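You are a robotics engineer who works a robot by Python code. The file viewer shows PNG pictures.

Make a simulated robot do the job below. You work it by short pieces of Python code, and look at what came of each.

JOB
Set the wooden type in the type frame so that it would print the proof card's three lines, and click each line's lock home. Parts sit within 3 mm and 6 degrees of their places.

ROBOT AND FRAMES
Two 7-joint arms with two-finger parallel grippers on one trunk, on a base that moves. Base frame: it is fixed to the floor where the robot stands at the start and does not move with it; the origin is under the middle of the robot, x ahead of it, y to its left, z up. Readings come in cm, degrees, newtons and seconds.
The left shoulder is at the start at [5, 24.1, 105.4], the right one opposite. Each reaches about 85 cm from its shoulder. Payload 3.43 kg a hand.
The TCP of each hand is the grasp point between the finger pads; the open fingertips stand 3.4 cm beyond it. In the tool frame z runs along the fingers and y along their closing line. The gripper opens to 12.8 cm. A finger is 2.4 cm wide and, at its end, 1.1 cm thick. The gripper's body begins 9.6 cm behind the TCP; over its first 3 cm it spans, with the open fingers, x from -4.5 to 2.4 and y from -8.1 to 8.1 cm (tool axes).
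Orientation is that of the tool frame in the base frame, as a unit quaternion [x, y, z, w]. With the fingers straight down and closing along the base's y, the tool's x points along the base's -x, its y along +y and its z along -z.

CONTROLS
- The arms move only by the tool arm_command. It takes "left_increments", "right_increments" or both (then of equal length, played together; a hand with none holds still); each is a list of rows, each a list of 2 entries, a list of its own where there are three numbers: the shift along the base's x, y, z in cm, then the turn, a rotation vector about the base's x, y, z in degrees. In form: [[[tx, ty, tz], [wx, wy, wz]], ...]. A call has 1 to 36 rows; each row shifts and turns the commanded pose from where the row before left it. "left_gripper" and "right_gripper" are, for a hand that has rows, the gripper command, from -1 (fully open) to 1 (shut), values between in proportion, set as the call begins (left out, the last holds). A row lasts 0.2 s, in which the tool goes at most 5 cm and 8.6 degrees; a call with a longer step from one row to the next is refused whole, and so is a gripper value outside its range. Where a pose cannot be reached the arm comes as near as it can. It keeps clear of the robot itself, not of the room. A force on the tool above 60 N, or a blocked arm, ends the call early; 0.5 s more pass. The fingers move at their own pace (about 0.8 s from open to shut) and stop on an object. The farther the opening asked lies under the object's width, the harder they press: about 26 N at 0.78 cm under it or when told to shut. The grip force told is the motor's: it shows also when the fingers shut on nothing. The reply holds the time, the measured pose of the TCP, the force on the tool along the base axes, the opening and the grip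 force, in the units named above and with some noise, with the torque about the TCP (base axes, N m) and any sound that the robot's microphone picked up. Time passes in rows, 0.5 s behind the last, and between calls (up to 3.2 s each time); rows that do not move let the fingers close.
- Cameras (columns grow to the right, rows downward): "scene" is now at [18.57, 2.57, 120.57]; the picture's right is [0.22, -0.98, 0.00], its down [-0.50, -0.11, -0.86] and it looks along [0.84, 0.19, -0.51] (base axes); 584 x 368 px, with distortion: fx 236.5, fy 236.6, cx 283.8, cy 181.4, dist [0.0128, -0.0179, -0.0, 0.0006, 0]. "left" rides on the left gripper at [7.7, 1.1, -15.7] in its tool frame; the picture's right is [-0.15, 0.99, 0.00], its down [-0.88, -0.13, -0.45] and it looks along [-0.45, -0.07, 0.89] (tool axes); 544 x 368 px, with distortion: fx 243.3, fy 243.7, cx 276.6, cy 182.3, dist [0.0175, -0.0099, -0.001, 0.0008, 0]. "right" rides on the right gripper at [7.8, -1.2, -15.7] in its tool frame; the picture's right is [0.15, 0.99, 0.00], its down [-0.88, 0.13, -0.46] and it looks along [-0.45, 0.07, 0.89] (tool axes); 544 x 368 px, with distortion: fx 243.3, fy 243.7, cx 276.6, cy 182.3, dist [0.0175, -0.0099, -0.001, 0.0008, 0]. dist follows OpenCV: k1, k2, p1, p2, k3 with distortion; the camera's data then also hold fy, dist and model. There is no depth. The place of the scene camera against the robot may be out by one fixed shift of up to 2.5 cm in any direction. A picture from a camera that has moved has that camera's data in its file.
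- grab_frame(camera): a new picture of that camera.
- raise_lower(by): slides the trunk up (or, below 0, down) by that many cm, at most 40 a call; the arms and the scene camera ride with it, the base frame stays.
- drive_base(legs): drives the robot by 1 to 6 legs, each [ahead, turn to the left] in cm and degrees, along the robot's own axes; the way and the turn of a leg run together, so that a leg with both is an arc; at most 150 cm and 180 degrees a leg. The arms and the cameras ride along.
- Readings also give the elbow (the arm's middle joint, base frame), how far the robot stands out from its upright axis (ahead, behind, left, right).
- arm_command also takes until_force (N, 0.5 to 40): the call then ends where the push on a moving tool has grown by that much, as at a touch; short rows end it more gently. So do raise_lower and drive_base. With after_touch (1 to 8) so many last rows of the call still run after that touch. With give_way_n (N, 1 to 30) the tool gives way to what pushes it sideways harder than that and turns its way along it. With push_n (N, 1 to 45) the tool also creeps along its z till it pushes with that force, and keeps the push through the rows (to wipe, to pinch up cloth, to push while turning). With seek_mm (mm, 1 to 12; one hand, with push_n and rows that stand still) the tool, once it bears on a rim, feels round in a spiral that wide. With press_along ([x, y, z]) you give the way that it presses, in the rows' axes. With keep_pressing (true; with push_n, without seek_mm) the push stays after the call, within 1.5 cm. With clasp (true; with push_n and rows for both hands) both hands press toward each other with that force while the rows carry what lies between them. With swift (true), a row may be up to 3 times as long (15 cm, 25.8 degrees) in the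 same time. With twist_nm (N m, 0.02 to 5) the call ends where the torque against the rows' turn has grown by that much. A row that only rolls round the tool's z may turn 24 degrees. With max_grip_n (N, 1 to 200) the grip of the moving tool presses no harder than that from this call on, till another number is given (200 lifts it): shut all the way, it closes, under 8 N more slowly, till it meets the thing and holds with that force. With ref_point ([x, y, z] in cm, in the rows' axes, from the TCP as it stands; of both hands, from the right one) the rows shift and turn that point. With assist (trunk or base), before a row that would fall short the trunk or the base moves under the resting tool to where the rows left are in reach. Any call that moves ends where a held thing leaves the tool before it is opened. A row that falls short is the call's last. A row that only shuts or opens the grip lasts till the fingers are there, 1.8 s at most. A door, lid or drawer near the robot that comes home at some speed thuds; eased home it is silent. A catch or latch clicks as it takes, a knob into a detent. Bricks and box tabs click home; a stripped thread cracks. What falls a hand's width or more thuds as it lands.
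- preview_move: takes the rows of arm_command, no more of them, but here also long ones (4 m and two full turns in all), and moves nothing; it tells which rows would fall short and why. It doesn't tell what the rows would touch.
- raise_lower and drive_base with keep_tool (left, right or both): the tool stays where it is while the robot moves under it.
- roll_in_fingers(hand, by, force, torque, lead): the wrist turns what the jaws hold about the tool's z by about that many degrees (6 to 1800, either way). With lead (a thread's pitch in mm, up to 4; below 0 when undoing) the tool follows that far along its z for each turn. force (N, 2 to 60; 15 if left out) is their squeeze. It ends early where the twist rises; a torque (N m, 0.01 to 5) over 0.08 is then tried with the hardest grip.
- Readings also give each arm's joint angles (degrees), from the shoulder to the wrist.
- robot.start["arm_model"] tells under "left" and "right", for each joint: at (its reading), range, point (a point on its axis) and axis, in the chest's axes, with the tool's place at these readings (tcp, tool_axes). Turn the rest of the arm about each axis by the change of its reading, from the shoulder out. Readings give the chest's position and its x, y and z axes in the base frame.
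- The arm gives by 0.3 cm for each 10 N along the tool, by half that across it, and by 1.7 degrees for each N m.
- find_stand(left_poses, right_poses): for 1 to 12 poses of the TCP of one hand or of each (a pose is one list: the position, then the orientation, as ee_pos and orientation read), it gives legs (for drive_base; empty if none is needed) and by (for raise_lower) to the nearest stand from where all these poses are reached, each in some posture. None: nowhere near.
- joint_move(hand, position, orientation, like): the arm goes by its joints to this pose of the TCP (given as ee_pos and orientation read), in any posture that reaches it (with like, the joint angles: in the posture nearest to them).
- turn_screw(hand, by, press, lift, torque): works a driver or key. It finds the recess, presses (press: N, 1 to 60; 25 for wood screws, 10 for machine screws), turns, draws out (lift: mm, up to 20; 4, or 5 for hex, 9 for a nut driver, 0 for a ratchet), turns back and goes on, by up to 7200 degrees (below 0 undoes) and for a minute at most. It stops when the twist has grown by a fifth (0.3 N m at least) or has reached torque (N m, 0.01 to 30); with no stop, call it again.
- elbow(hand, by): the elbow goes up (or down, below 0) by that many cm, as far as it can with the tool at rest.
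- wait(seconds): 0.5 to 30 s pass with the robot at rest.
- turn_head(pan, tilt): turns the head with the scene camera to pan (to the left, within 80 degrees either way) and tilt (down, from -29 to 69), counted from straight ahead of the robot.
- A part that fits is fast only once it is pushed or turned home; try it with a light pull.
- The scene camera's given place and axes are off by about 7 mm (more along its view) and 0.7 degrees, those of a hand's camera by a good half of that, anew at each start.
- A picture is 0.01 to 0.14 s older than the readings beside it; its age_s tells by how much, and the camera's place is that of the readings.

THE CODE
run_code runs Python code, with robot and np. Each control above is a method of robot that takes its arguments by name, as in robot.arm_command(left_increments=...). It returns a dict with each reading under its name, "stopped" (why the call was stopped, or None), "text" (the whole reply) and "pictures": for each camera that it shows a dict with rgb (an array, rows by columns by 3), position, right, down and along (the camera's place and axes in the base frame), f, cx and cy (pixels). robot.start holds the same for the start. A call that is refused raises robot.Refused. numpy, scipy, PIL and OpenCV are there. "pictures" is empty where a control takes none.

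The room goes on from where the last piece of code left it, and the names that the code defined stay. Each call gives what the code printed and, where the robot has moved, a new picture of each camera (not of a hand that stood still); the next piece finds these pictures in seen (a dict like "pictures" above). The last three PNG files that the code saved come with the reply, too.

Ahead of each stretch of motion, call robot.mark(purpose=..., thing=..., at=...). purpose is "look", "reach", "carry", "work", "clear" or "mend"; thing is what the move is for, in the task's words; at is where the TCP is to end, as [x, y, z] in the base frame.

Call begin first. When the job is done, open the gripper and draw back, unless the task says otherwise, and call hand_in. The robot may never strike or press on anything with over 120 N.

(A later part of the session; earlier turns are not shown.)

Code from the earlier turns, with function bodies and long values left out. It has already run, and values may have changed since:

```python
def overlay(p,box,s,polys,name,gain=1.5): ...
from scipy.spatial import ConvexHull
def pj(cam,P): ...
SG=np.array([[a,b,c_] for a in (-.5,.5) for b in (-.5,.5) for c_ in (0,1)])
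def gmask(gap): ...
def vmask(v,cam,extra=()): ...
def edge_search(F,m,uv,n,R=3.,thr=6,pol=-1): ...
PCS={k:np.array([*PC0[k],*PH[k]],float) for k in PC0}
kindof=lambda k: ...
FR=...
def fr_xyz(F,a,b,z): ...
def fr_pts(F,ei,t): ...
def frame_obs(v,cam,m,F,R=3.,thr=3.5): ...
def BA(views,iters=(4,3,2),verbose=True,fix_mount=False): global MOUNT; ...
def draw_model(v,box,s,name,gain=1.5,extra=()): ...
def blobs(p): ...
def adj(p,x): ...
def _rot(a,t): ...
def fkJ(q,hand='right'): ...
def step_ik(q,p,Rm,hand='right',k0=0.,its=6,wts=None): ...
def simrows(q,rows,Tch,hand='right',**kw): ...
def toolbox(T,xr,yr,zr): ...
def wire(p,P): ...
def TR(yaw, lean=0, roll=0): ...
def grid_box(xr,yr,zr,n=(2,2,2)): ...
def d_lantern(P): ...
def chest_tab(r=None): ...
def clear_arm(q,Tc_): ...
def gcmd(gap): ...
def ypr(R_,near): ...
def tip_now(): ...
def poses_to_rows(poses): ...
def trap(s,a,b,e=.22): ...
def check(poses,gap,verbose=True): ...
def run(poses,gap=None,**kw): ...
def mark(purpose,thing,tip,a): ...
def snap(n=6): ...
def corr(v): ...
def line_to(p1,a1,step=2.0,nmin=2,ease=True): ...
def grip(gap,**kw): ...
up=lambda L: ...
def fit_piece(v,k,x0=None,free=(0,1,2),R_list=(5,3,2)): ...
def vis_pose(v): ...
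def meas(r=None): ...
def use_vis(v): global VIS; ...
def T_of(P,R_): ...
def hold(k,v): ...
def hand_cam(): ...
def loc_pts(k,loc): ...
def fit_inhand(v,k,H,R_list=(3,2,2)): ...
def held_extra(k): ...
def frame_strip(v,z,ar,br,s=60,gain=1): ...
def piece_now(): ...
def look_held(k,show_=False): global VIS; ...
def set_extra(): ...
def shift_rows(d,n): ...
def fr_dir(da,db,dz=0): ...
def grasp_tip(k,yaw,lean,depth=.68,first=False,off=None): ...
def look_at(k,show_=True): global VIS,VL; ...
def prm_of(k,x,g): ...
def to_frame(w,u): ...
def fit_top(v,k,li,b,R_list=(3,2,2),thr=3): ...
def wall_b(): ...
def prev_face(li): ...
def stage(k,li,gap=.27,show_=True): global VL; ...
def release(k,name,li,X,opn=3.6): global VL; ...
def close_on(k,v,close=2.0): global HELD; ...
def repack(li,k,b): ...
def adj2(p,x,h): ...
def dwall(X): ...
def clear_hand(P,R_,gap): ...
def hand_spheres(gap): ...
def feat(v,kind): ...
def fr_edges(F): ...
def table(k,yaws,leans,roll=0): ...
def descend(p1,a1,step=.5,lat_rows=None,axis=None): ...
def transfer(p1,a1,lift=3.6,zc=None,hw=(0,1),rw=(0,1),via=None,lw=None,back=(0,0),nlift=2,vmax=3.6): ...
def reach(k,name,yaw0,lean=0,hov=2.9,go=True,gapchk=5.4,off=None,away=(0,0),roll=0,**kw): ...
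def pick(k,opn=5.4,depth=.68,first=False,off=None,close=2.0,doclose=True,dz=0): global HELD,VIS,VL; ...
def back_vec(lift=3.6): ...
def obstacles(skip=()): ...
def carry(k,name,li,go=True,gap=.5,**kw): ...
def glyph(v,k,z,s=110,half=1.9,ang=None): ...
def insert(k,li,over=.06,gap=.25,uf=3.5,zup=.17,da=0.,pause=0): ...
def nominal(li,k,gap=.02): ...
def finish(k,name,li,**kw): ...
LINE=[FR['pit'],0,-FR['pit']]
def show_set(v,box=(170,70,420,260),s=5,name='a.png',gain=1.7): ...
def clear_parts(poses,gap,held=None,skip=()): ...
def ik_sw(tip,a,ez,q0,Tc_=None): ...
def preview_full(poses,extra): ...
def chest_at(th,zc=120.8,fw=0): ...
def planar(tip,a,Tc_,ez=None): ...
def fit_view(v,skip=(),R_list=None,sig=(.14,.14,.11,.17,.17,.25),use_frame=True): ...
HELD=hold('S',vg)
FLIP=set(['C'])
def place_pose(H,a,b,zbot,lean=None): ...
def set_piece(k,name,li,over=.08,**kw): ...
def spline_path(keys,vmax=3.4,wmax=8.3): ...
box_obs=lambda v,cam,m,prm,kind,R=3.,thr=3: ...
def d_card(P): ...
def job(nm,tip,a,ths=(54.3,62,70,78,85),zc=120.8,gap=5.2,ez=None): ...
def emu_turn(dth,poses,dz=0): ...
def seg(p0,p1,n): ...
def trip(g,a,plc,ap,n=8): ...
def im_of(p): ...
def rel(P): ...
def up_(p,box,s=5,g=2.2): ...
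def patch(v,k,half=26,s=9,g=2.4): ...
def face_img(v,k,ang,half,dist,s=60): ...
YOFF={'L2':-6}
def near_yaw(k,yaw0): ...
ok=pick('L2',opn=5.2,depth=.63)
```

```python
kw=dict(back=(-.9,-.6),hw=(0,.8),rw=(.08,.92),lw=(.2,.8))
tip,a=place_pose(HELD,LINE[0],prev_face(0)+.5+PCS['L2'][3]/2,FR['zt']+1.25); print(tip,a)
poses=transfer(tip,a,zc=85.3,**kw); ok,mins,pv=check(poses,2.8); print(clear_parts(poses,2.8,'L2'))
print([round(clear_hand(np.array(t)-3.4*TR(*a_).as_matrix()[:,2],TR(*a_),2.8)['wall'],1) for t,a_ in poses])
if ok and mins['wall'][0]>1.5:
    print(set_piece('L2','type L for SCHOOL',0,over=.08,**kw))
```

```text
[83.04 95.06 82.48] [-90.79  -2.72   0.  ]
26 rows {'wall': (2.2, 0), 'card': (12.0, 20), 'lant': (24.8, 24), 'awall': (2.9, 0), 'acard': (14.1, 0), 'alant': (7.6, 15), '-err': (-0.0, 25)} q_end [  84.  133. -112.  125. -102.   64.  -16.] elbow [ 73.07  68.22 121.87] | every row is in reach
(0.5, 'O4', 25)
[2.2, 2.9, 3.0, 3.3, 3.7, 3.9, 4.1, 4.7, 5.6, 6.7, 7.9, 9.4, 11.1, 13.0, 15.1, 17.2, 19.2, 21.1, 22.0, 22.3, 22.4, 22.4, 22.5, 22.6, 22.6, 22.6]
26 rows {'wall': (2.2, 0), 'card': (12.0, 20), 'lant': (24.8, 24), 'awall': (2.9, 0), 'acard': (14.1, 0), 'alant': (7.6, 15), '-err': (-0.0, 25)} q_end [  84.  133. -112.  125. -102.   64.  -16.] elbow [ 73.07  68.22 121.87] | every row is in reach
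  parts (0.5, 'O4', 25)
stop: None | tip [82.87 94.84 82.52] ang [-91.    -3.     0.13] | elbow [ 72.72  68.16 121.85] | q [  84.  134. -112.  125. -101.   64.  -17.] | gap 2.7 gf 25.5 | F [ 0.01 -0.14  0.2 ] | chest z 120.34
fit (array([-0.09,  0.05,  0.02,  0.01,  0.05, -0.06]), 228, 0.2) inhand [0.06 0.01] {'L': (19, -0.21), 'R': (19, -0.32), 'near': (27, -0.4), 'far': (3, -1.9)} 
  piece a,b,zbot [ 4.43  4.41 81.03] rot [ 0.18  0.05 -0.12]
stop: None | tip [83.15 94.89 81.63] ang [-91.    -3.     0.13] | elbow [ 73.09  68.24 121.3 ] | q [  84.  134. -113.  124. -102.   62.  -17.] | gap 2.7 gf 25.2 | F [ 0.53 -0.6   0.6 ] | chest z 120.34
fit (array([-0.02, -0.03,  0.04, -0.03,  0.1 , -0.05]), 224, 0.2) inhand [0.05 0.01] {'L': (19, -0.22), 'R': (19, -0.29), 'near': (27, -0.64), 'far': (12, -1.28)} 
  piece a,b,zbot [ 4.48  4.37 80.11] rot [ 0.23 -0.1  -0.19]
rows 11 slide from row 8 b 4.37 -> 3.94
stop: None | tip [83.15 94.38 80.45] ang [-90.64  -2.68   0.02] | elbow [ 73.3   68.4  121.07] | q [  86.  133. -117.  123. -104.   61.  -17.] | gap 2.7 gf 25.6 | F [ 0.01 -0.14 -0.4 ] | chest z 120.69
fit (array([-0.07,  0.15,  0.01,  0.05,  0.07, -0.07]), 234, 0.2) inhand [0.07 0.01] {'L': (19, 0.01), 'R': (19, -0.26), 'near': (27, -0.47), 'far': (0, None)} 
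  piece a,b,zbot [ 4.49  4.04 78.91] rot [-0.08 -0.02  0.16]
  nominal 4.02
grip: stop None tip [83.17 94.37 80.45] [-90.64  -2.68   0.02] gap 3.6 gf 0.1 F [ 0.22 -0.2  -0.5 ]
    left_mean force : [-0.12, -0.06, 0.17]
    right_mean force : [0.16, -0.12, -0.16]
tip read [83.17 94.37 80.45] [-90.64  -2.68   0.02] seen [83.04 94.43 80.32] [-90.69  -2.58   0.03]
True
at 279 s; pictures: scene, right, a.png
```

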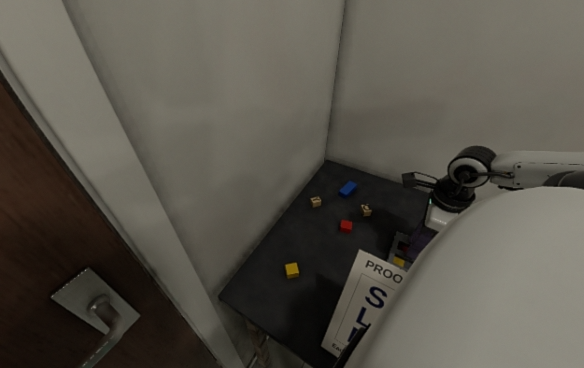

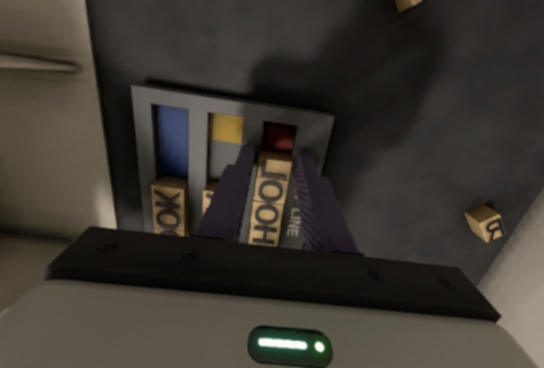

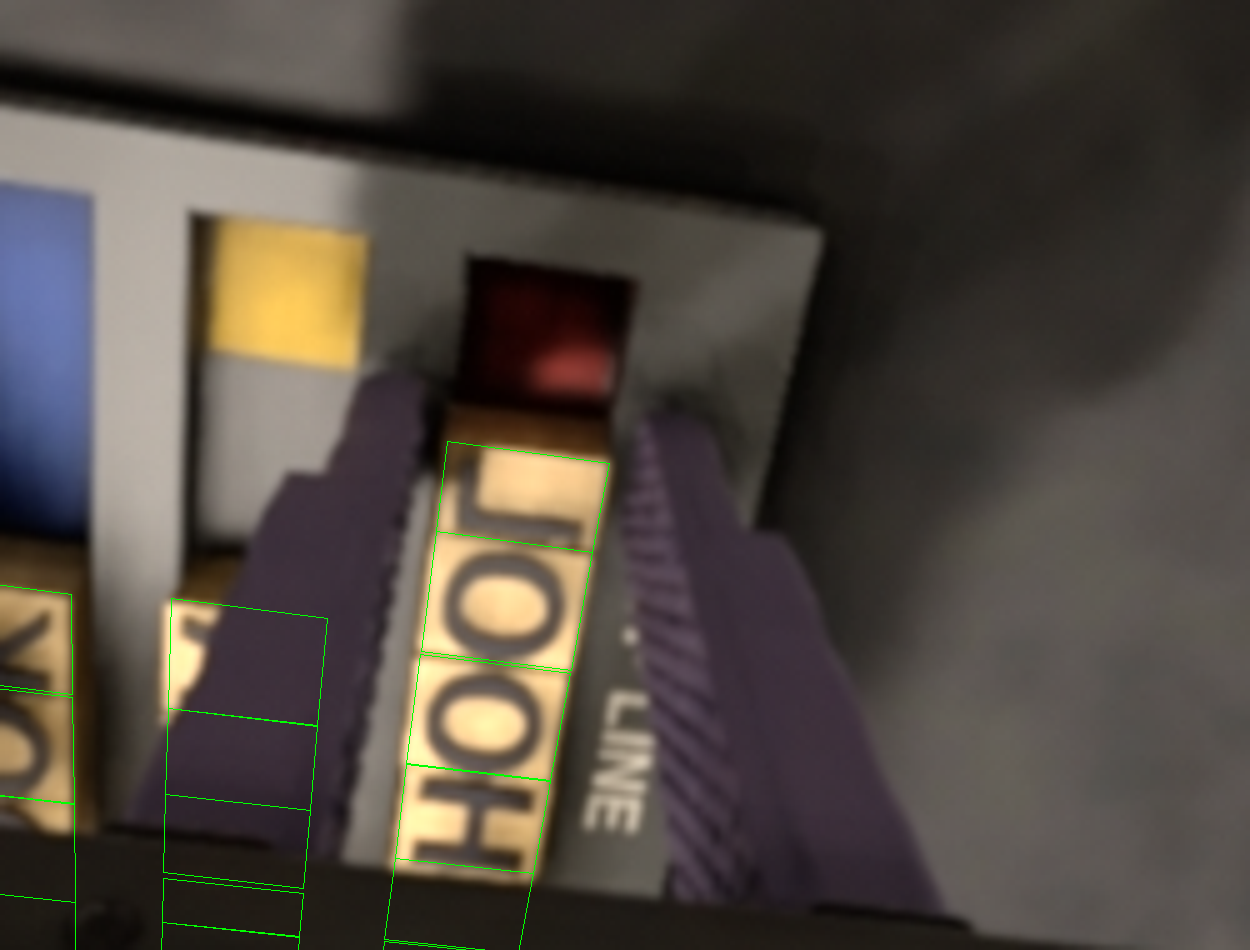

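```python
YOFF['R2']=4
for ln in (8,):
  for kw in (dict(hw=(.15,.98),rw=(0,1)),dict(hw=(.1,1),rw=(0,.97))):
    reach('R2','type R for LIBRARY',-314,lean=ln,go=False,gapchk=5.2,away=(-.4,0),lw=(.3,.9),**kw)
```

```text
33 rows {'wall': (2.0, 29), 'card': (11.3, 0), 'lant': (12.6, 27), 'awall': (4.2, 28), 'acard': (13.2, 32), 'alant': (5.5, 27), '-err': (-0.0, 32)} q_end [ 103.  124. -113.   76.  -93.   69.  168.] elbow [ 76.84  72.36 116.38] | every row is in reach
  at grip (1.5, 33) (11.3, 0) every row is in reach
33 rows {'wall': (2.2, 32), 'card': (11.3, 0), 'lant': (12.8, 26), 'awall': (4.3, 32), 'acard': (13.2, 32), 'alant': (5.4, 26), '-err': (-0.0, 32)} q_end [ 103.  124. -113.   76.  -93.   69.  168.] elbow [ 76.83  72.35 116.31] | every row is in reach
  at grip (1.5, 33) (11.3, 0) every row is in reach
at 279 s; pictures: scene
```

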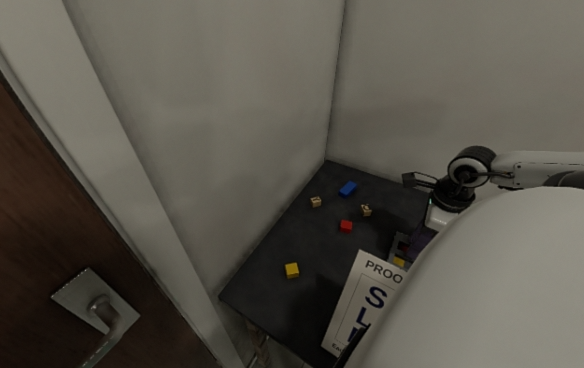

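```python
YOFF['R2']=6
ok=reach('R2','type R for LIBRARY',-312,lean=10,go=True,gapchk=5.2,away=(-.3,0),lw=(.3,.9),hw=(.1,1),rw=(0,.97)); print(ok)
```

```text
33 rows {'wall': (2.3, 32), 'card': (11.3, 0), 'lant': (12.1, 26), 'awall': (4.8, 32), 'acard': (13.1, 32), 'alant': (5.2, 29), '-err': (-0.0, 32)} q_end [ 103.  126. -112.   77.  -92.   67.  165.] elbow [ 76.24  71.69 116.25] | every row is in reach
  at grip (1.7, 33) (11.3, 0) every row is in reach
stop: None | tip [104.84  89.55  82.5 ] ang [-311.96    9.87    0.04] | elbow [ 76.16  71.79 116.17] | q [ 104.  126. -113.   77.  -92.   67.  164.] | gap 3.6 gf 0.1 | F [-0.37  0.19 -0.2 ] | chest z 120.95
tip read [104.84  89.55  82.5 ] [-311.96    9.87    0.04] seen [104.82  89.57  82.34] [-311.9     9.91    0.2 ]
fit (array([ 0.1 , -0.03,  0.01,  0.04, -0.02, -0.01]), 151, 0.16) | piece R2 [105.66  90.06 132.09   1.94] (40, 0.05) was [105.69  90.06 131.75   1.94]
True
at 286 s; pictures: scene, right, a.png
```

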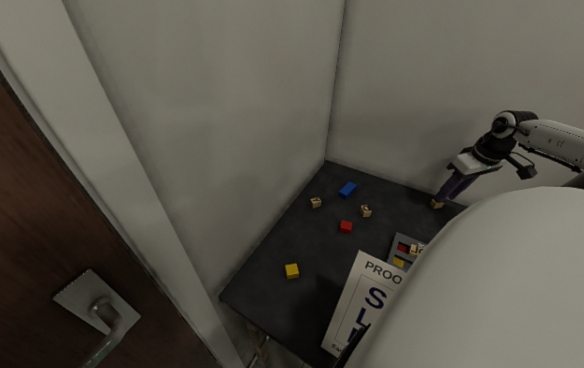

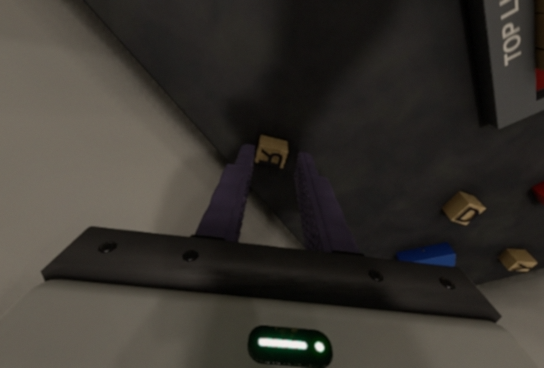

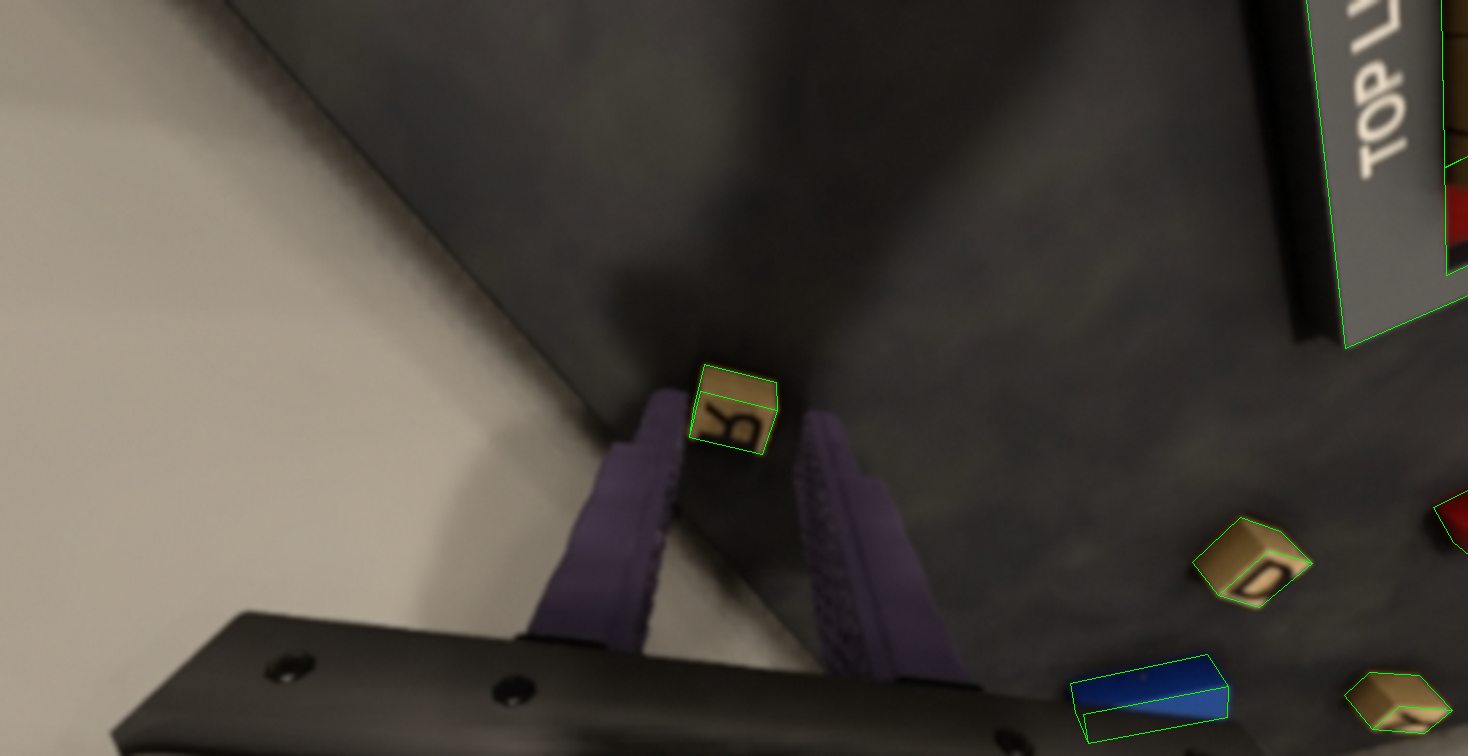

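```python
ok=pick('R2',opn=5.2,depth=.68); print(ok)
if ok:
    kw=dict(back=tuple(np.array(back_vec())+[-.4,0]),hw=(0,.88),rw=(0.0,.95),lw=(.2,.8))
    tip,a=place_pose(HELD,LINE[1],prev_face(1)+.5+PCS['R2'][3]/2,FR['zt']+1.25); print(tip,a)
    poses=transfer(tip,a,zc=85.3,**kw); ok,mins,pv=check(poses,2.8); print(clear_parts(poses,2.8,'R2'))
```

```text
stop: None | tip [105.43  89.77  79.72] ang [-312.43    9.87    0.08] | elbow [ 77.05  72.71 115.2 ] | q [ 106.  124. -118.   73.  -91.   64.  163.] | gap 5.21 gf 0.0 | F [-0.87 -0.83 -0.3 ] | chest z 120.34
tip read [105.43  89.77  79.72] [-312.43    9.87    0.08] seen [105.41  89.91  79.6 ] [-312.37    9.96    0.17]
fit (array([ 0.08, -0.08, -0.05,  0.02, -0.06,  0.07]), 121, 0.17) | piece [105.62  90.06 131.73   1.89] (63, 0.09) | want tip [105.43  89.79  79.51]
grip: stop None tip [105.44  89.75  79.72] [-312.42   10.56   -0.03] gap 2.69 gf 18.3 F [-0.56 -0.18  0.3 ]
    left_mean force : [0.07, 0.07, -0.23]
    right_mean force : [-0.16, -0.15, -0.05]
tip read [105.44  89.75  79.72] [-312.42   10.56   -0.03] seen [105.44  89.79  79.68] [-312.31   10.51   -0.07]
held [-0.04  0.    5.04] inhand [-0.01 -0.  ] {'L': (24, -0.15), 'R': (24, -0.08), 'near': (27, -0.4), 'far': (7, -0.45)}
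True
[78.51 92.97 82.71] [-90.79  10.51   0.  ]
34 rows {'wall': (2.0, 0), 'card': (8.0, 32), 'lant': (11.3, 7), 'awall': (4.6, 0), 'acard': (12.5, 0), 'alant': (4.9, 0), '-err': (-0.0, 33)} q_end [  86.  128. -114.  133. -108.   79.   -2.] elbow [ 75.27  70.24 120.66] | every row is in reach
(0.5, 'A', 33)
at 289 s; pictures: scene, right, a.png, b.png
```

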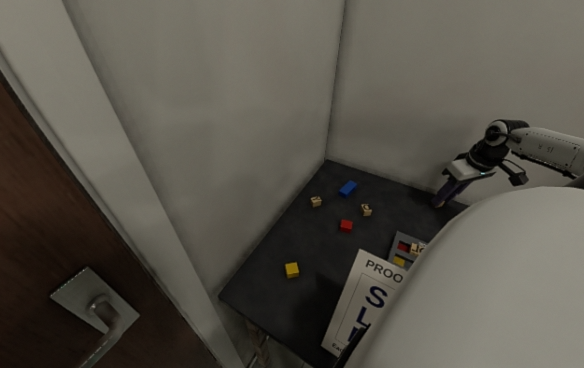

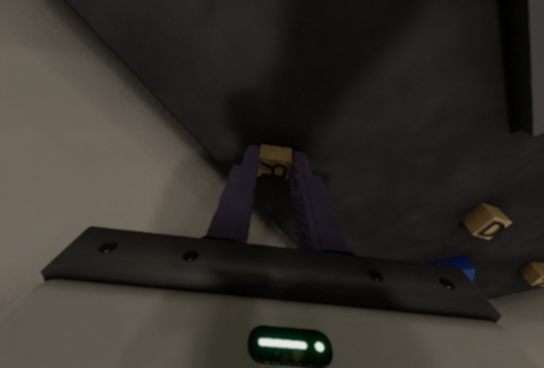

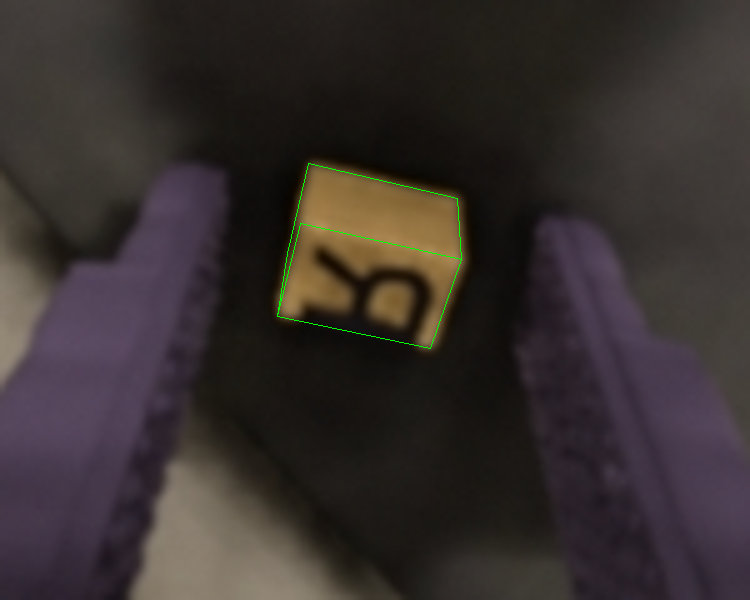

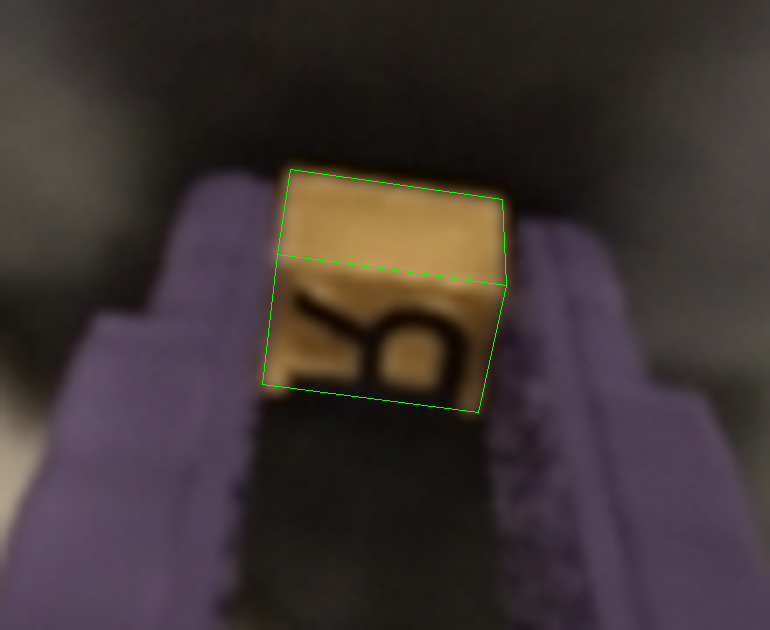

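```python
print(set_piece('R2','type R for LIBRARY',1,over=.1,**kw))
```

```text
34 rows {'wall': (2.0, 0), 'card': (8.0, 32), 'lant': (11.3, 7), 'awall': (4.6, 0), 'acard': (12.5, 0), 'alant': (4.9, 0), '-err': (-0.0, 33)} q_end [  86.  128. -114.  133. -108.   79.   -2.] elbow [ 75.27  70.24 120.66] | every row is in reach
  parts (0.5, 'A', 33)
stop: None | tip [78.6  92.81 82.6 ] ang [-90.82   9.94  -0.26] | elbow [ 75.35  69.93 121.02] | q [  86.  128. -114.  132. -108.   78.   -3.] | gap 2.7 gf 25.9 | F [ 0.24 -0.48  0.  ] | chest z 120.4
fit (array([-0.03, -0.  ,  0.09, -0.08, -0.01,  0.01]), 176, 0.15) inhand [-0.02 -0.01] {'L': (24, -0.04), 'R': (24, -0.23), 'near': (27, -0.4), 'far': (1, -0.69)} 
  piece a,b,zbot [-0.02  2.58 80.94] rot [ 0.41  0.32 -0.  ]
stop: None | tip [78.5  92.89 81.77] ang [-90.85  10.42   0.06] | elbow [ 75.66  70.62 120.8 ] | q [  86.  127. -116.  132. -109.   77.   -1.] | gap 2.7 gf 25.9 | F [-0.76  0.8   0.3 ] | chest z 120.4
fit (array([ 0.05, -0.09,  0.02, -0.08, -0.04, -0.04]), 171, 0.13) inhand [-0.01 -0.01] {'L': (24, -0.01), 'R': (24, -0.09), 'near': (27, -0.39), 'far': (0, None)} 
  piece a,b,zbot [-0.03  2.61 80.17] rot [-0.04  0.02 -0.02]
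rows 12 slide from row 9 b 2.57 -> 2.11
stop: None | tip [78.55 92.35 80.7 ] ang [-90.86  10.35   0.2 ] | elbow [ 75.58  70.62 120.91] | q [  85.  127. -118.  131. -110.   75.   -1.] | gap 2.7 gf 25.5 | F [ 0.7   0.18 -0.1 ] | chest z 120.4
fit (array([-0.03,  0.01,  0.03, -0.04, -0.03,  0.02]), 176, 0.15) inhand [-0.06 -0.01] {'L': (23, 0.03), 'R': (23, -0.07), 'near': (26, -0.45), 'far': (0, None)} 
  piece a,b,zbot [-0.03  2.1  79.03] rot [-0.02 -0.06 -0.  ]
  nominal 2.21
grip: stop None tip [78.53 92.35 80.68] [-90.85  10.53   0.02] gap 3.6 gf 0.0 F [0.53 0.6  1.4 ]
    left_mean force : [-0.05, 0.01, -0.05]
    right_mean force : [0.03, 0.34, 0.34]
tip read [78.53 92.35 80.68] [-90.85  10.53   0.02] seen [78.46 92.37 80.59] [-90.82  10.51   0.04]
True
at 301 s; pictures: scene, right, a.png
```

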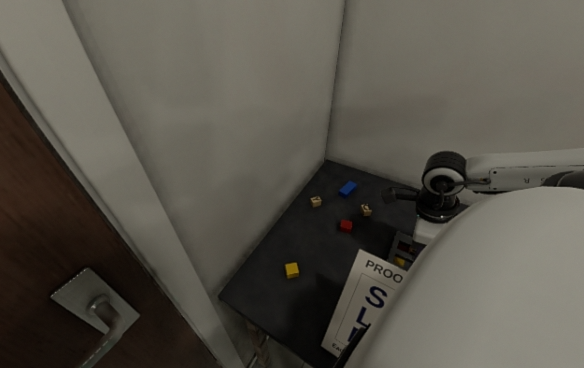

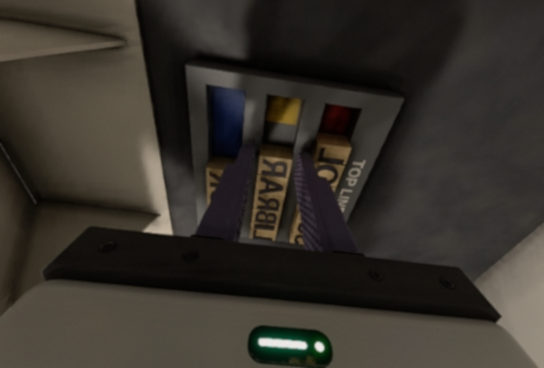

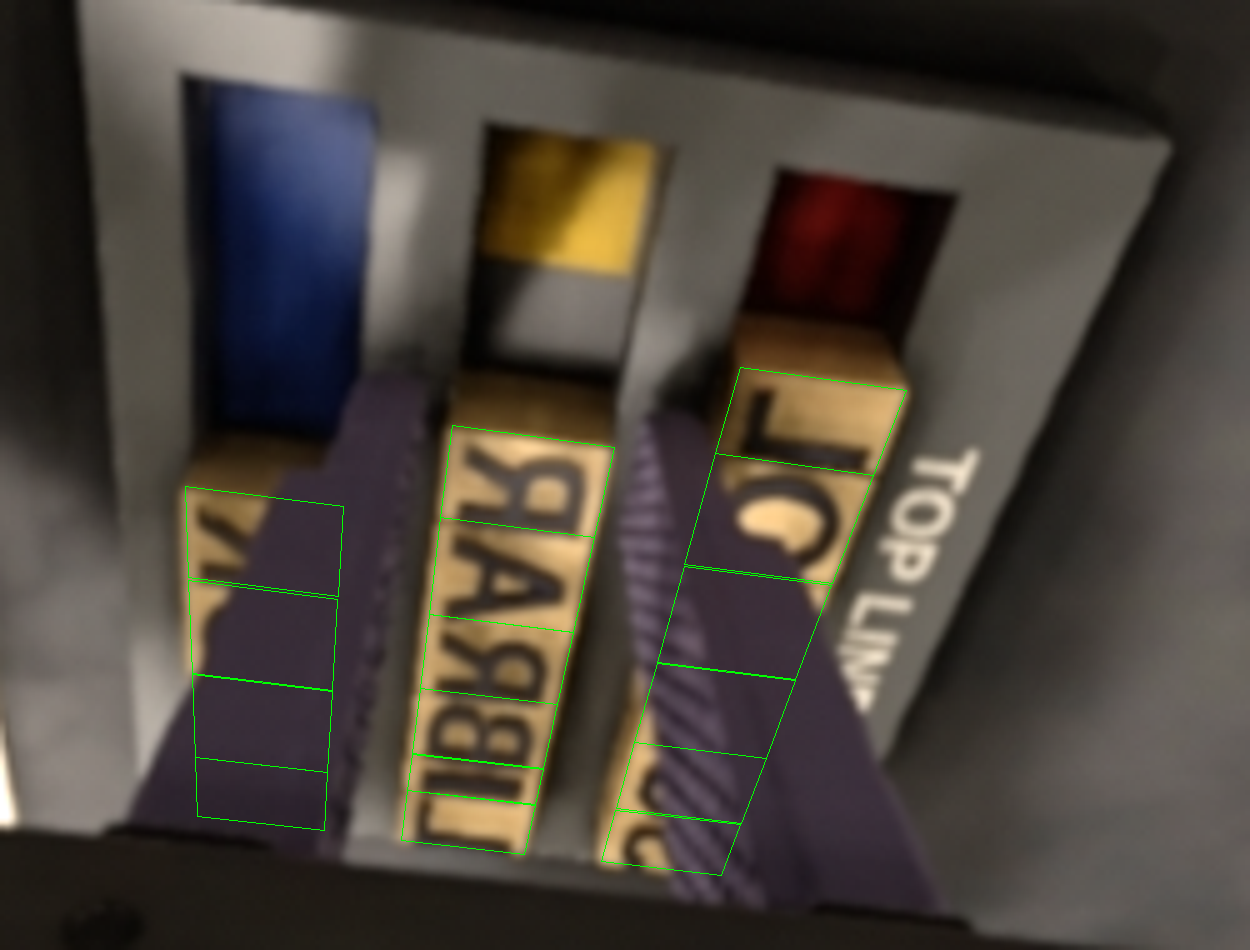

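```python
YOFF['Y']=-3
job('Y place',fr_xyz(FR,0,4.6,80.3),[-90,-12,0],gap=3.6,ths=(80,))
ok=reach('Y','type Y for LIBRARY',-132,lean=-12,roll=-2,go=False,gapchk=5.2,away=(0,-.2),lw=(0,.75),hw=(0,.95),rw=(0,.9),back=tuple(np.array(back_vec())*.5))
ok=reach('Y','type Y for LIBRARY',-132,lean=-12,roll=-2,go=False,gapchk=5.2,away=(0,-.2),lw=(0,.6),hw=(0,1),rw=(0,.8),back=tuple(np.array(back_vec())*.5),vmax=3.0)
```

```text
Y place [78.5 94.5 80.3] [-90, -12, 0] wall 27.0 card 7.4
    th 80 d 29.2 [  88.  145. -122.  130. -107.   52.  -23.] {'awall': 28.0, 'acard': 11.2, 'alant': 8.5} [ 68.  65. 121.]
16 rows {'wall': (2.7, 14), 'card': (7.0, 0), 'lant': (26.9, 0), 'awall': (7.7, 14), 'acard': (12.4, 0), 'alant': (7.5, 5), '-err': (-0.0, 15)} q_end [  97.   87. -118.  102. -103.   59.   50.] elbow [ 84.2   89.8  119.83] | every row is in reach
  at grip (2.0, 16) (7.0, 0) every row is in reach
18 rows {'wall': (2.7, 17), 'card': (7.0, 0), 'lant': (26.9, 0), 'awall': (7.7, 17), 'acard': (12.4, 0), 'alant': (6.5, 8), '-err': (-0.0, 17)} q_end [ 100.   87. -122.  102. -103.   59.   50.] elbow [ 84.2   89.83 119.91] | every row is in reach
  at grip (2.0, 18) (7.0, 0) every row is in reach
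at 301 s; pictures: scene
```

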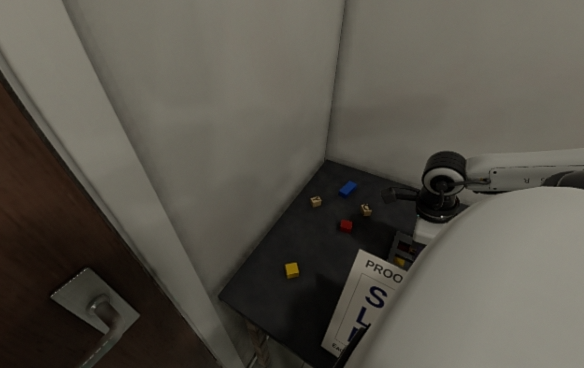

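```python
ok=reach('Y','type Y for LIBRARY',-132,lean=-12,roll=-2,go=True,gapchk=5.2,away=(0,-.2),lw=(0,.65),hw=(0,1),rw=(0,.82),back=tuple(np.array(back_vec())*.5),vmax=3.2); print(ok)
```

```text
17 rows {'wall': (2.7, 16), 'card': (7.0, 0), 'lant': (26.9, 0), 'awall': (7.7, 16), 'acard': (12.4, 0), 'alant': (6.8, 7), '-err': (-0.0, 16)} q_end [  99.   87. -121.  102. -103.   59.   50.] elbow [ 84.2   89.82 119.89] | every row is in reach
  at grip (2.0, 17) (7.0, 0) every row is in reach
stop: None | tip [ 86.93 122.43  82.49] ang [-131.84  -11.94   -2.11] | elbow [ 84.24  90.07 119.71] | q [  98.   87. -120.  102. -103.   59.   50.] | gap 3.6 gf 0.1 | F [-0.01  0.14  0.2 ] | chest z 120.69
tip read [ 86.93 122.43  82.49] [-131.84  -11.94   -2.11] seen [ 86.82 122.55  82.42] [-131.67  -11.94   -2.12]
fit (array([ 0.02,  0.07, -0.07,  0.08,  0.02,  0.04]), 112, 0.1) | piece Y [ 86.74 122.87 -38.74   1.82] (46, 0.07) was [ 86.78 122.96 -38.69   1.98]
True
at 305 s; pictures: scene, right, a.png
```

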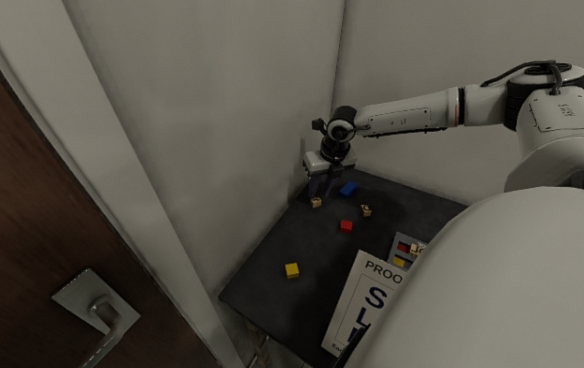

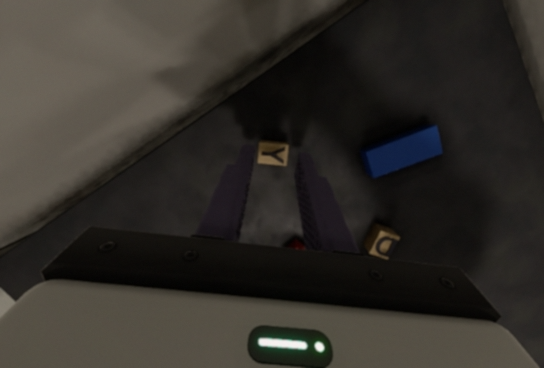

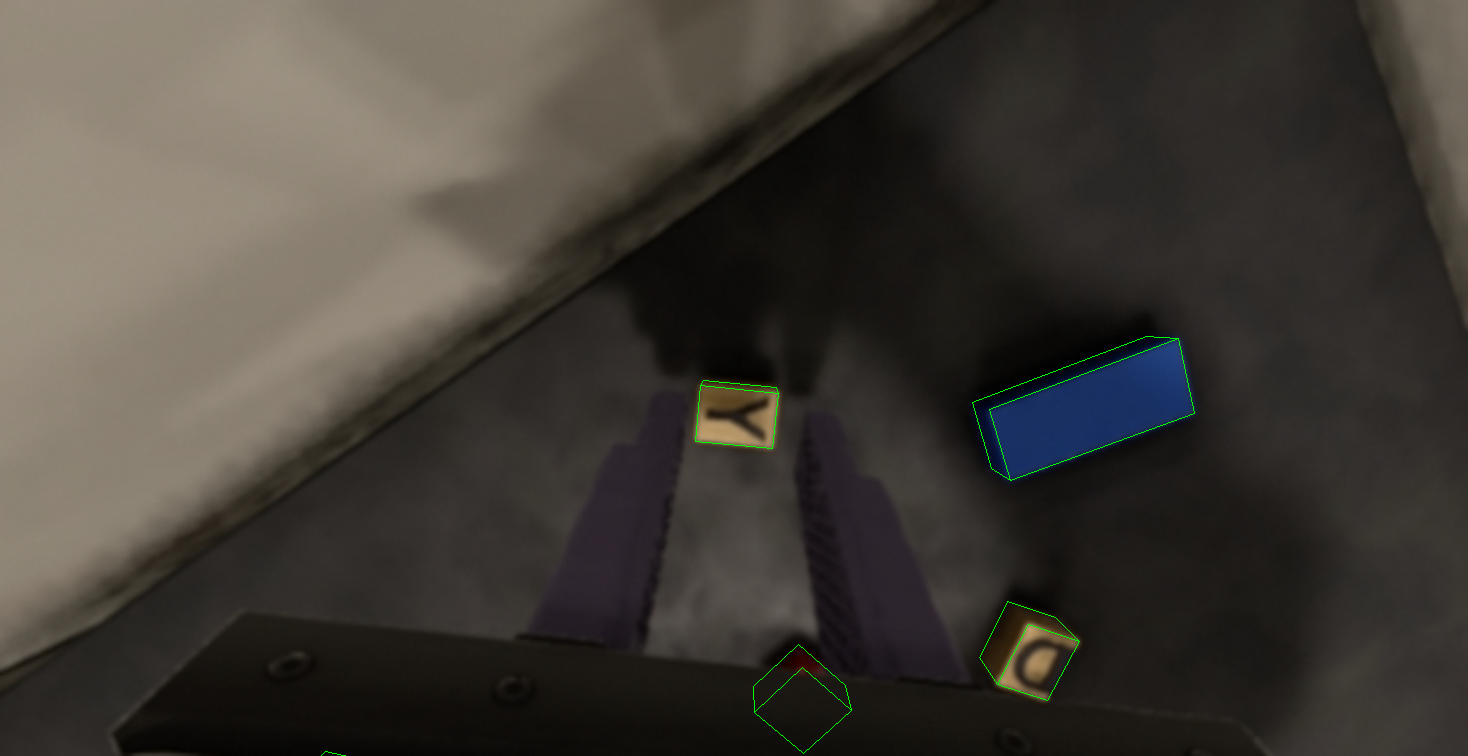

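```python
PCS['Y'][:3]=[86.78,122.95,-38.6]
ok=pick('Y',opn=5.2,depth=.70); print(ok)
if ok:
    kw=dict(back=back_vec(),hw=(0,.9),rw=(0.05,.9),vmax=3.3)
    tip,a=place_pose(HELD,LINE[1],prev_face(1)+.5+PCS['Y'][3]/2,FR['zt']+1.25); print(tip,a)
    poses=transfer(tip,a,zc=85.3,**kw); ok,mins,pv=check(poses,2.8); print(clear_parts(poses,2.8,'Y'))
    t2,a2=place_pose(HELD,LINE[1],prev_face(1)+PCS['Y'][3]/2-.1,FR['zf']+.1); check(poses+[(t2,a2)],2.8)
```

```text
stop: None | tip [ 87.14 123.35  79.51] ang [-131.68  -12.06   -1.75] | elbow [ 84.24  91.78 119.93] | q [  94.   83. -122.   98. -103.   53.   52.] | gap 5.17 gf 0.1 | F [ 1.3  -0.49 -0.1 ] | chest z 120.69
tip read [ 87.14 123.35  79.51] [-131.68  -12.06   -1.75] seen [ 87.03 123.34  79.63] [-131.58  -12.1    -1.73]
fit (array([-0.  ,  0.07, -0.01,  0.07,  0.02,  0.06]), 151, 0.21) | piece [ 86.79 122.94 -38.85   1.96] (68, 0.07) | want tip [ 87.1  123.31  79.53]
grip: stop None tip [ 87.2  123.36  79.53] [-131.79  -12.17   -1.64] gap 2.7 gf 18.2 F [-0.4  -0.45  2.  ]
    left_mean force : [-0.08, -0.38, -0.1]
    right_mean force : [0.04, -0.13, 0.48]
tip read [ 87.2  123.36  79.53] [-131.79  -12.17   -1.64] seen [ 87.08 123.4   79.7 ] [-131.6   -12.14   -1.73]
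held [-0.87  0.    4.87] inhand [-0.01  0.01] {'L': (19, -0.26), 'R': (19, -0.32), 'near': (26, -0.43), 'far': (28, -0.42)}
True
[78.53 95.01 82.72] [-90.79 -12.15  -0.  ]
17 rows {'wall': (2.1, 0), 'card': (8.0, 16), 'lant': (20.4, 16), 'awall': (7.2, 0), 'acard': (12.6, 16), 'alant': (6.3, 9), '-err': (-0.0, 16)} q_end [  85.  146. -117.  133. -104.   55.  -22.] elbow [ 67.37  64.27 121.79] | every row is in reach
(0.5, 'R2', 16)
18 rows {'wall': (2.1, 0), 'card': (7.9, 17), 'lant': (19.8, 17), 'awall': (7.2, 0), 'acard': (11.3, 17), 'alant': (6.3, 9), '-err': (-0.0, 17)} q_end [  87.  146. -122.  131. -107.   52.  -22.] elbow [ 67.56  64.35 120.98] | every row is in reach
at 307 s; pictures: scene, right, a.png, b.png
```

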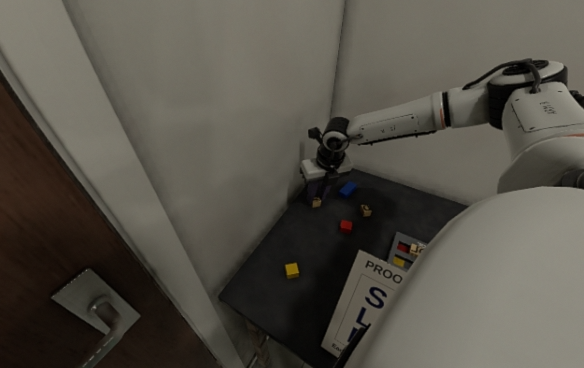

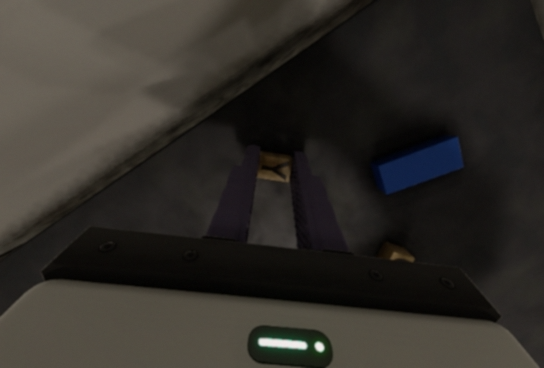

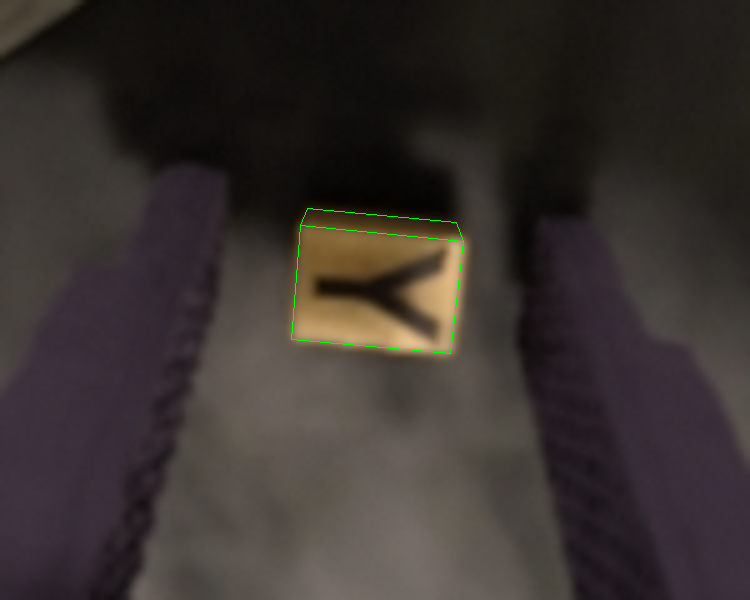

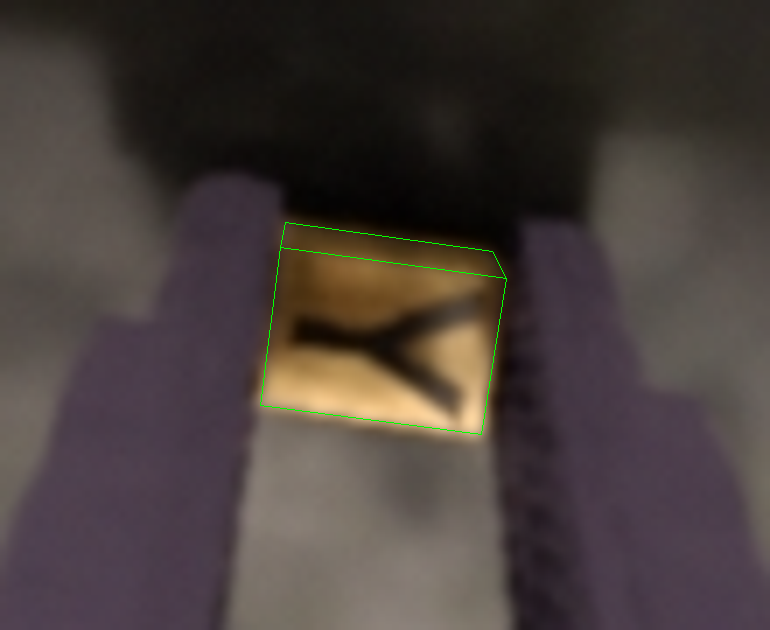

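```python
print(nominal(1,'Y'),prev_face(1)+PCS['Y'][3]/2)
print(set_piece('Y','type Y for LIBRARY',1,over=.15,**kw))
```

```text
4.18620439797088 4.054090005351643
17 rows {'wall': (2.1, 0), 'card': (8.0, 16), 'lant': (20.4, 16), 'awall': (7.2, 0), 'acard': (12.6, 16), 'alant': (6.3, 9), '-err': (-0.0, 16)} q_end [  85.  146. -117.  133. -104.   55.  -22.] elbow [ 67.37  64.27 121.79] | every row is in reach
  parts (0.5, 'R2', 16)
stop: None | tip [78.62 94.9  82.59] ang [-91.05 -12.21  -0.27] | elbow [ 70.09  66.54 126.71] | q [  71.  141. -114.  133. -100.   43.  -19.] | gap 2.67 gf 25.2 | F [-0.01 -0.92  0.5 ] | chest z 120.37
fit (array([ 0.05, -0.02, -0.02, -0.05, -0.02,  0.02]), 213, 0.19) inhand [-0.25  0.01] {'L': (19, -0.05), 'R': (20, -0.0), 'near': (0, None), 'far': (17, -0.39)} 
  piece a,b,zbot [-0.05  4.5  80.89] rot [ 0.11  0.29 -0.21]
!! carry
False
at 311 s; pictures: scene, right
```

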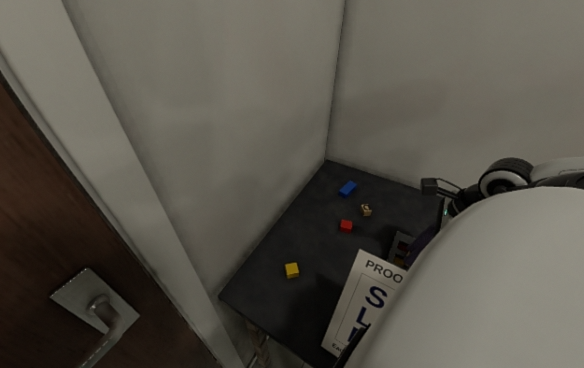

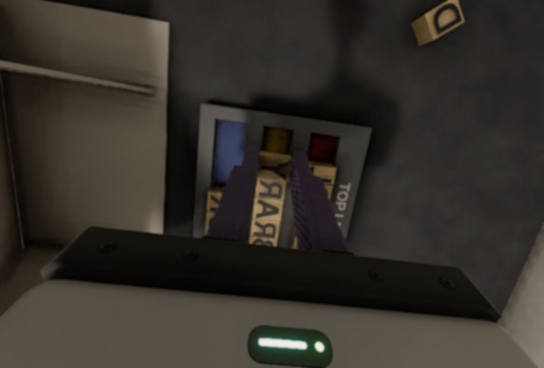

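```python
v,X,rv,d=look_held('Y',False)
cam=hand_cam(); uv=pj(cam,loc_pts('Y',SG)@HELD[:3,:3].T+HELD[:3,3]); overlay(v,(220,120,330,210),9,[uv[ConvexHull(uv).vertices],uv[[1,3,7,5]]],'a.png',2.0); overlay(v,(220,120,330,210),9,[],'b.png',2.0)
```

```text
fit (array([ 0.05, -0.02, -0.02, -0.05, -0.02,  0.02]), 213, 0.19) inhand [-0.25  0.01] {'L': (19, 0.03), 'R': (20, -0.02), 'near': (0, None), 'far': (15, -0.35)} 
  piece a,b,zbot [-0.05  4.5  80.89] rot [ 0.11  0.29 -0.21]
at 311 s; pictures: a.png, b.png
```

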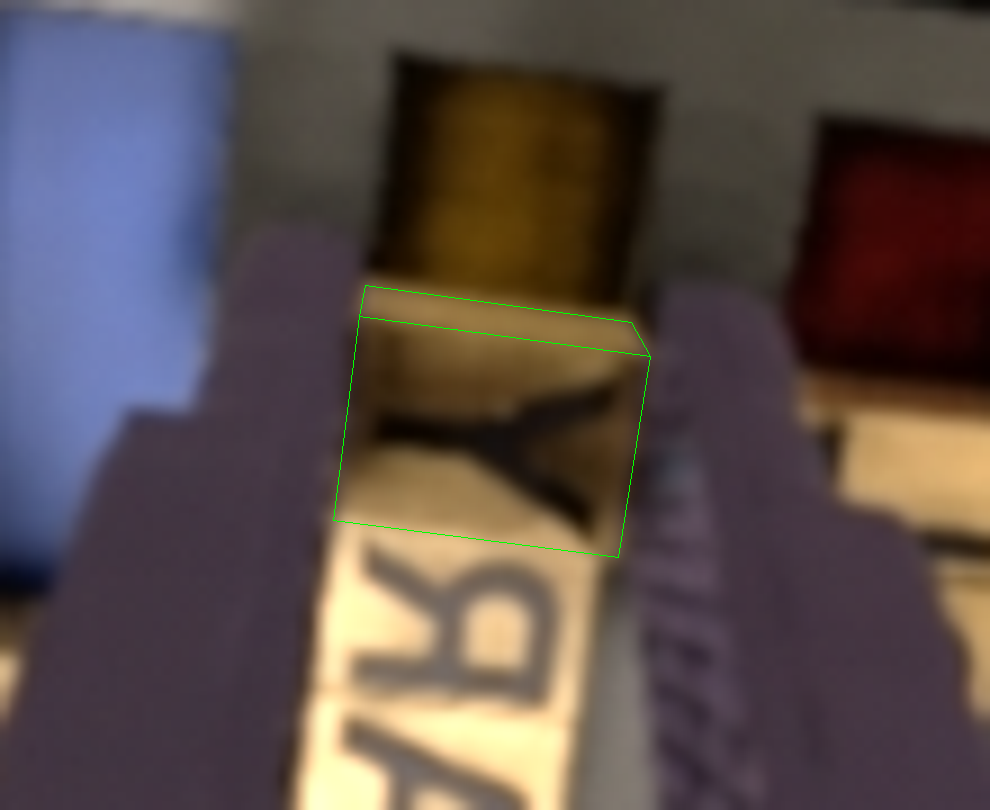

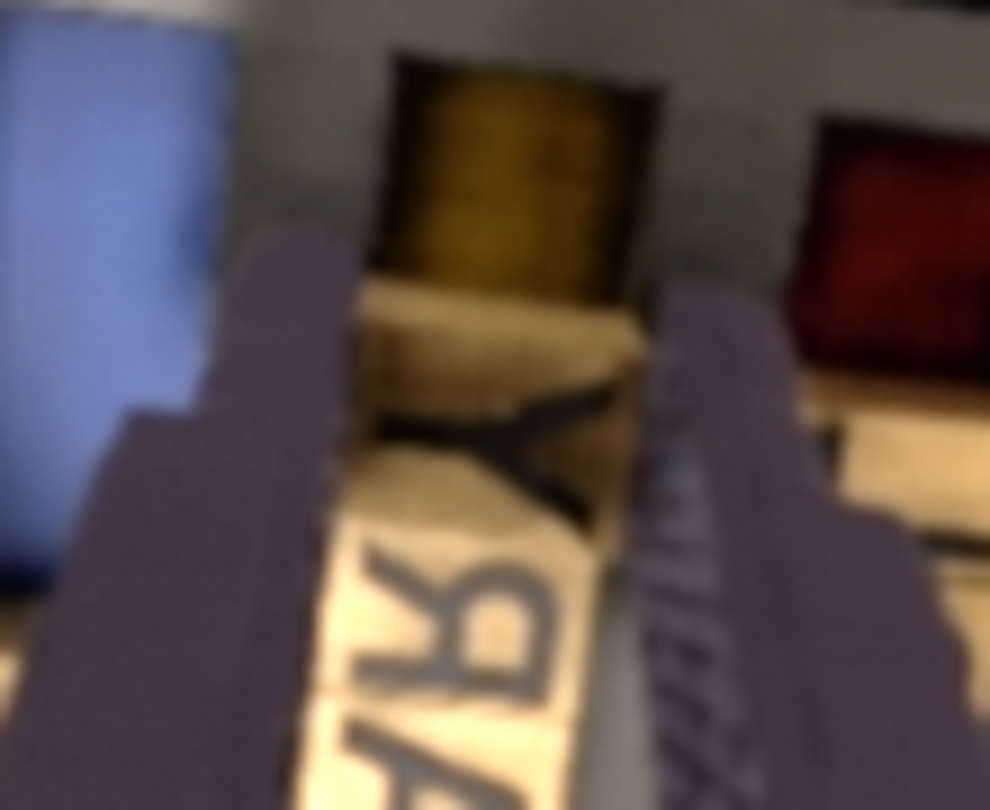

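```python
if stage('Y',1,show_=False):
    X,_=piece_now(); print(finish('Y','type Y for LIBRARY',1,over=.15,pause=int(abs(X[0]-LINE[1])>.06)))
else: look_held('Y',True)
```

```text
stop: None | tip [78.71 94.66 81.77] ang [-90.5  -12.08   0.47] | elbow [ 71.37  68.58 129.23] | q [  64.  138. -114.  133. -101.   35.  -16.] | gap 2.67 gf 25.7 | F [-0.44  0.26  0.5 ] | chest z 120.37
fit (array([-0.04, -0.01, -0.09, -0.  ,  0.04,  0.03]), 211, 0.18) inhand [0.02 0.  ] {'L': (19, 0.22), 'R': (19, 0.11), 'near': (26, -0.23), 'far': (1, -1.04)} 
  piece a,b,zbot [ 0.16  4.29 80.07] rot [-0.25 -0.47  0.3 ]
rows 10 slide from row 9 b 4.29 -> 4.04
stop: stopped in row 6 (right hand): the force on the tool changed by as much as was asked; the commanded pose now lies on the row's line, as far along as the tool got | tip [78.72 94.67 81.47] ang [-91.14 -12.28  -0.14] | elbow [ 72.    68.86 128.86] | q [  64.  137. -115.  132. -101.   34.  -16.] | gap 2.67 gf 25.4 | F [ 0.41  0.31 -0.1 ] | chest z 120.37
    stopped in row 6 (right hand) : the force on the tool changed by as much as was asked; the commanded pose now lies on the row's line, as far along as the tool got
fit (array([ 0.04,  0.07, -0.  ,  0.03, -0.05,  0.03]), 206, 0.16) inhand [0.07 0.  ] {'L': (19, 0.2), 'R': (19, 0.03), 'near': (26, -0.4), 'far': (0, None)} 
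  piece a,b,zbot [-0.01  4.29 79.69] rot [ 0.06  0.09 -0.21]
  nominal 4.19
!! not released
fit (array([ 0.04,  0.07, -0.  ,  0.03, -0.05,  0.02]), 206, 0.15) inhand [0.06 0.01] {'L': (19, 0.13), 'R': (19, 0.09), 'near': (26, -0.41), 'far': (0, None)} 
  piece a,b,zbot [-0.01  4.29 79.69] rot [ 0.06  0.1  -0.21]
False
at 314 s; pictures: scene, right, a.png
```

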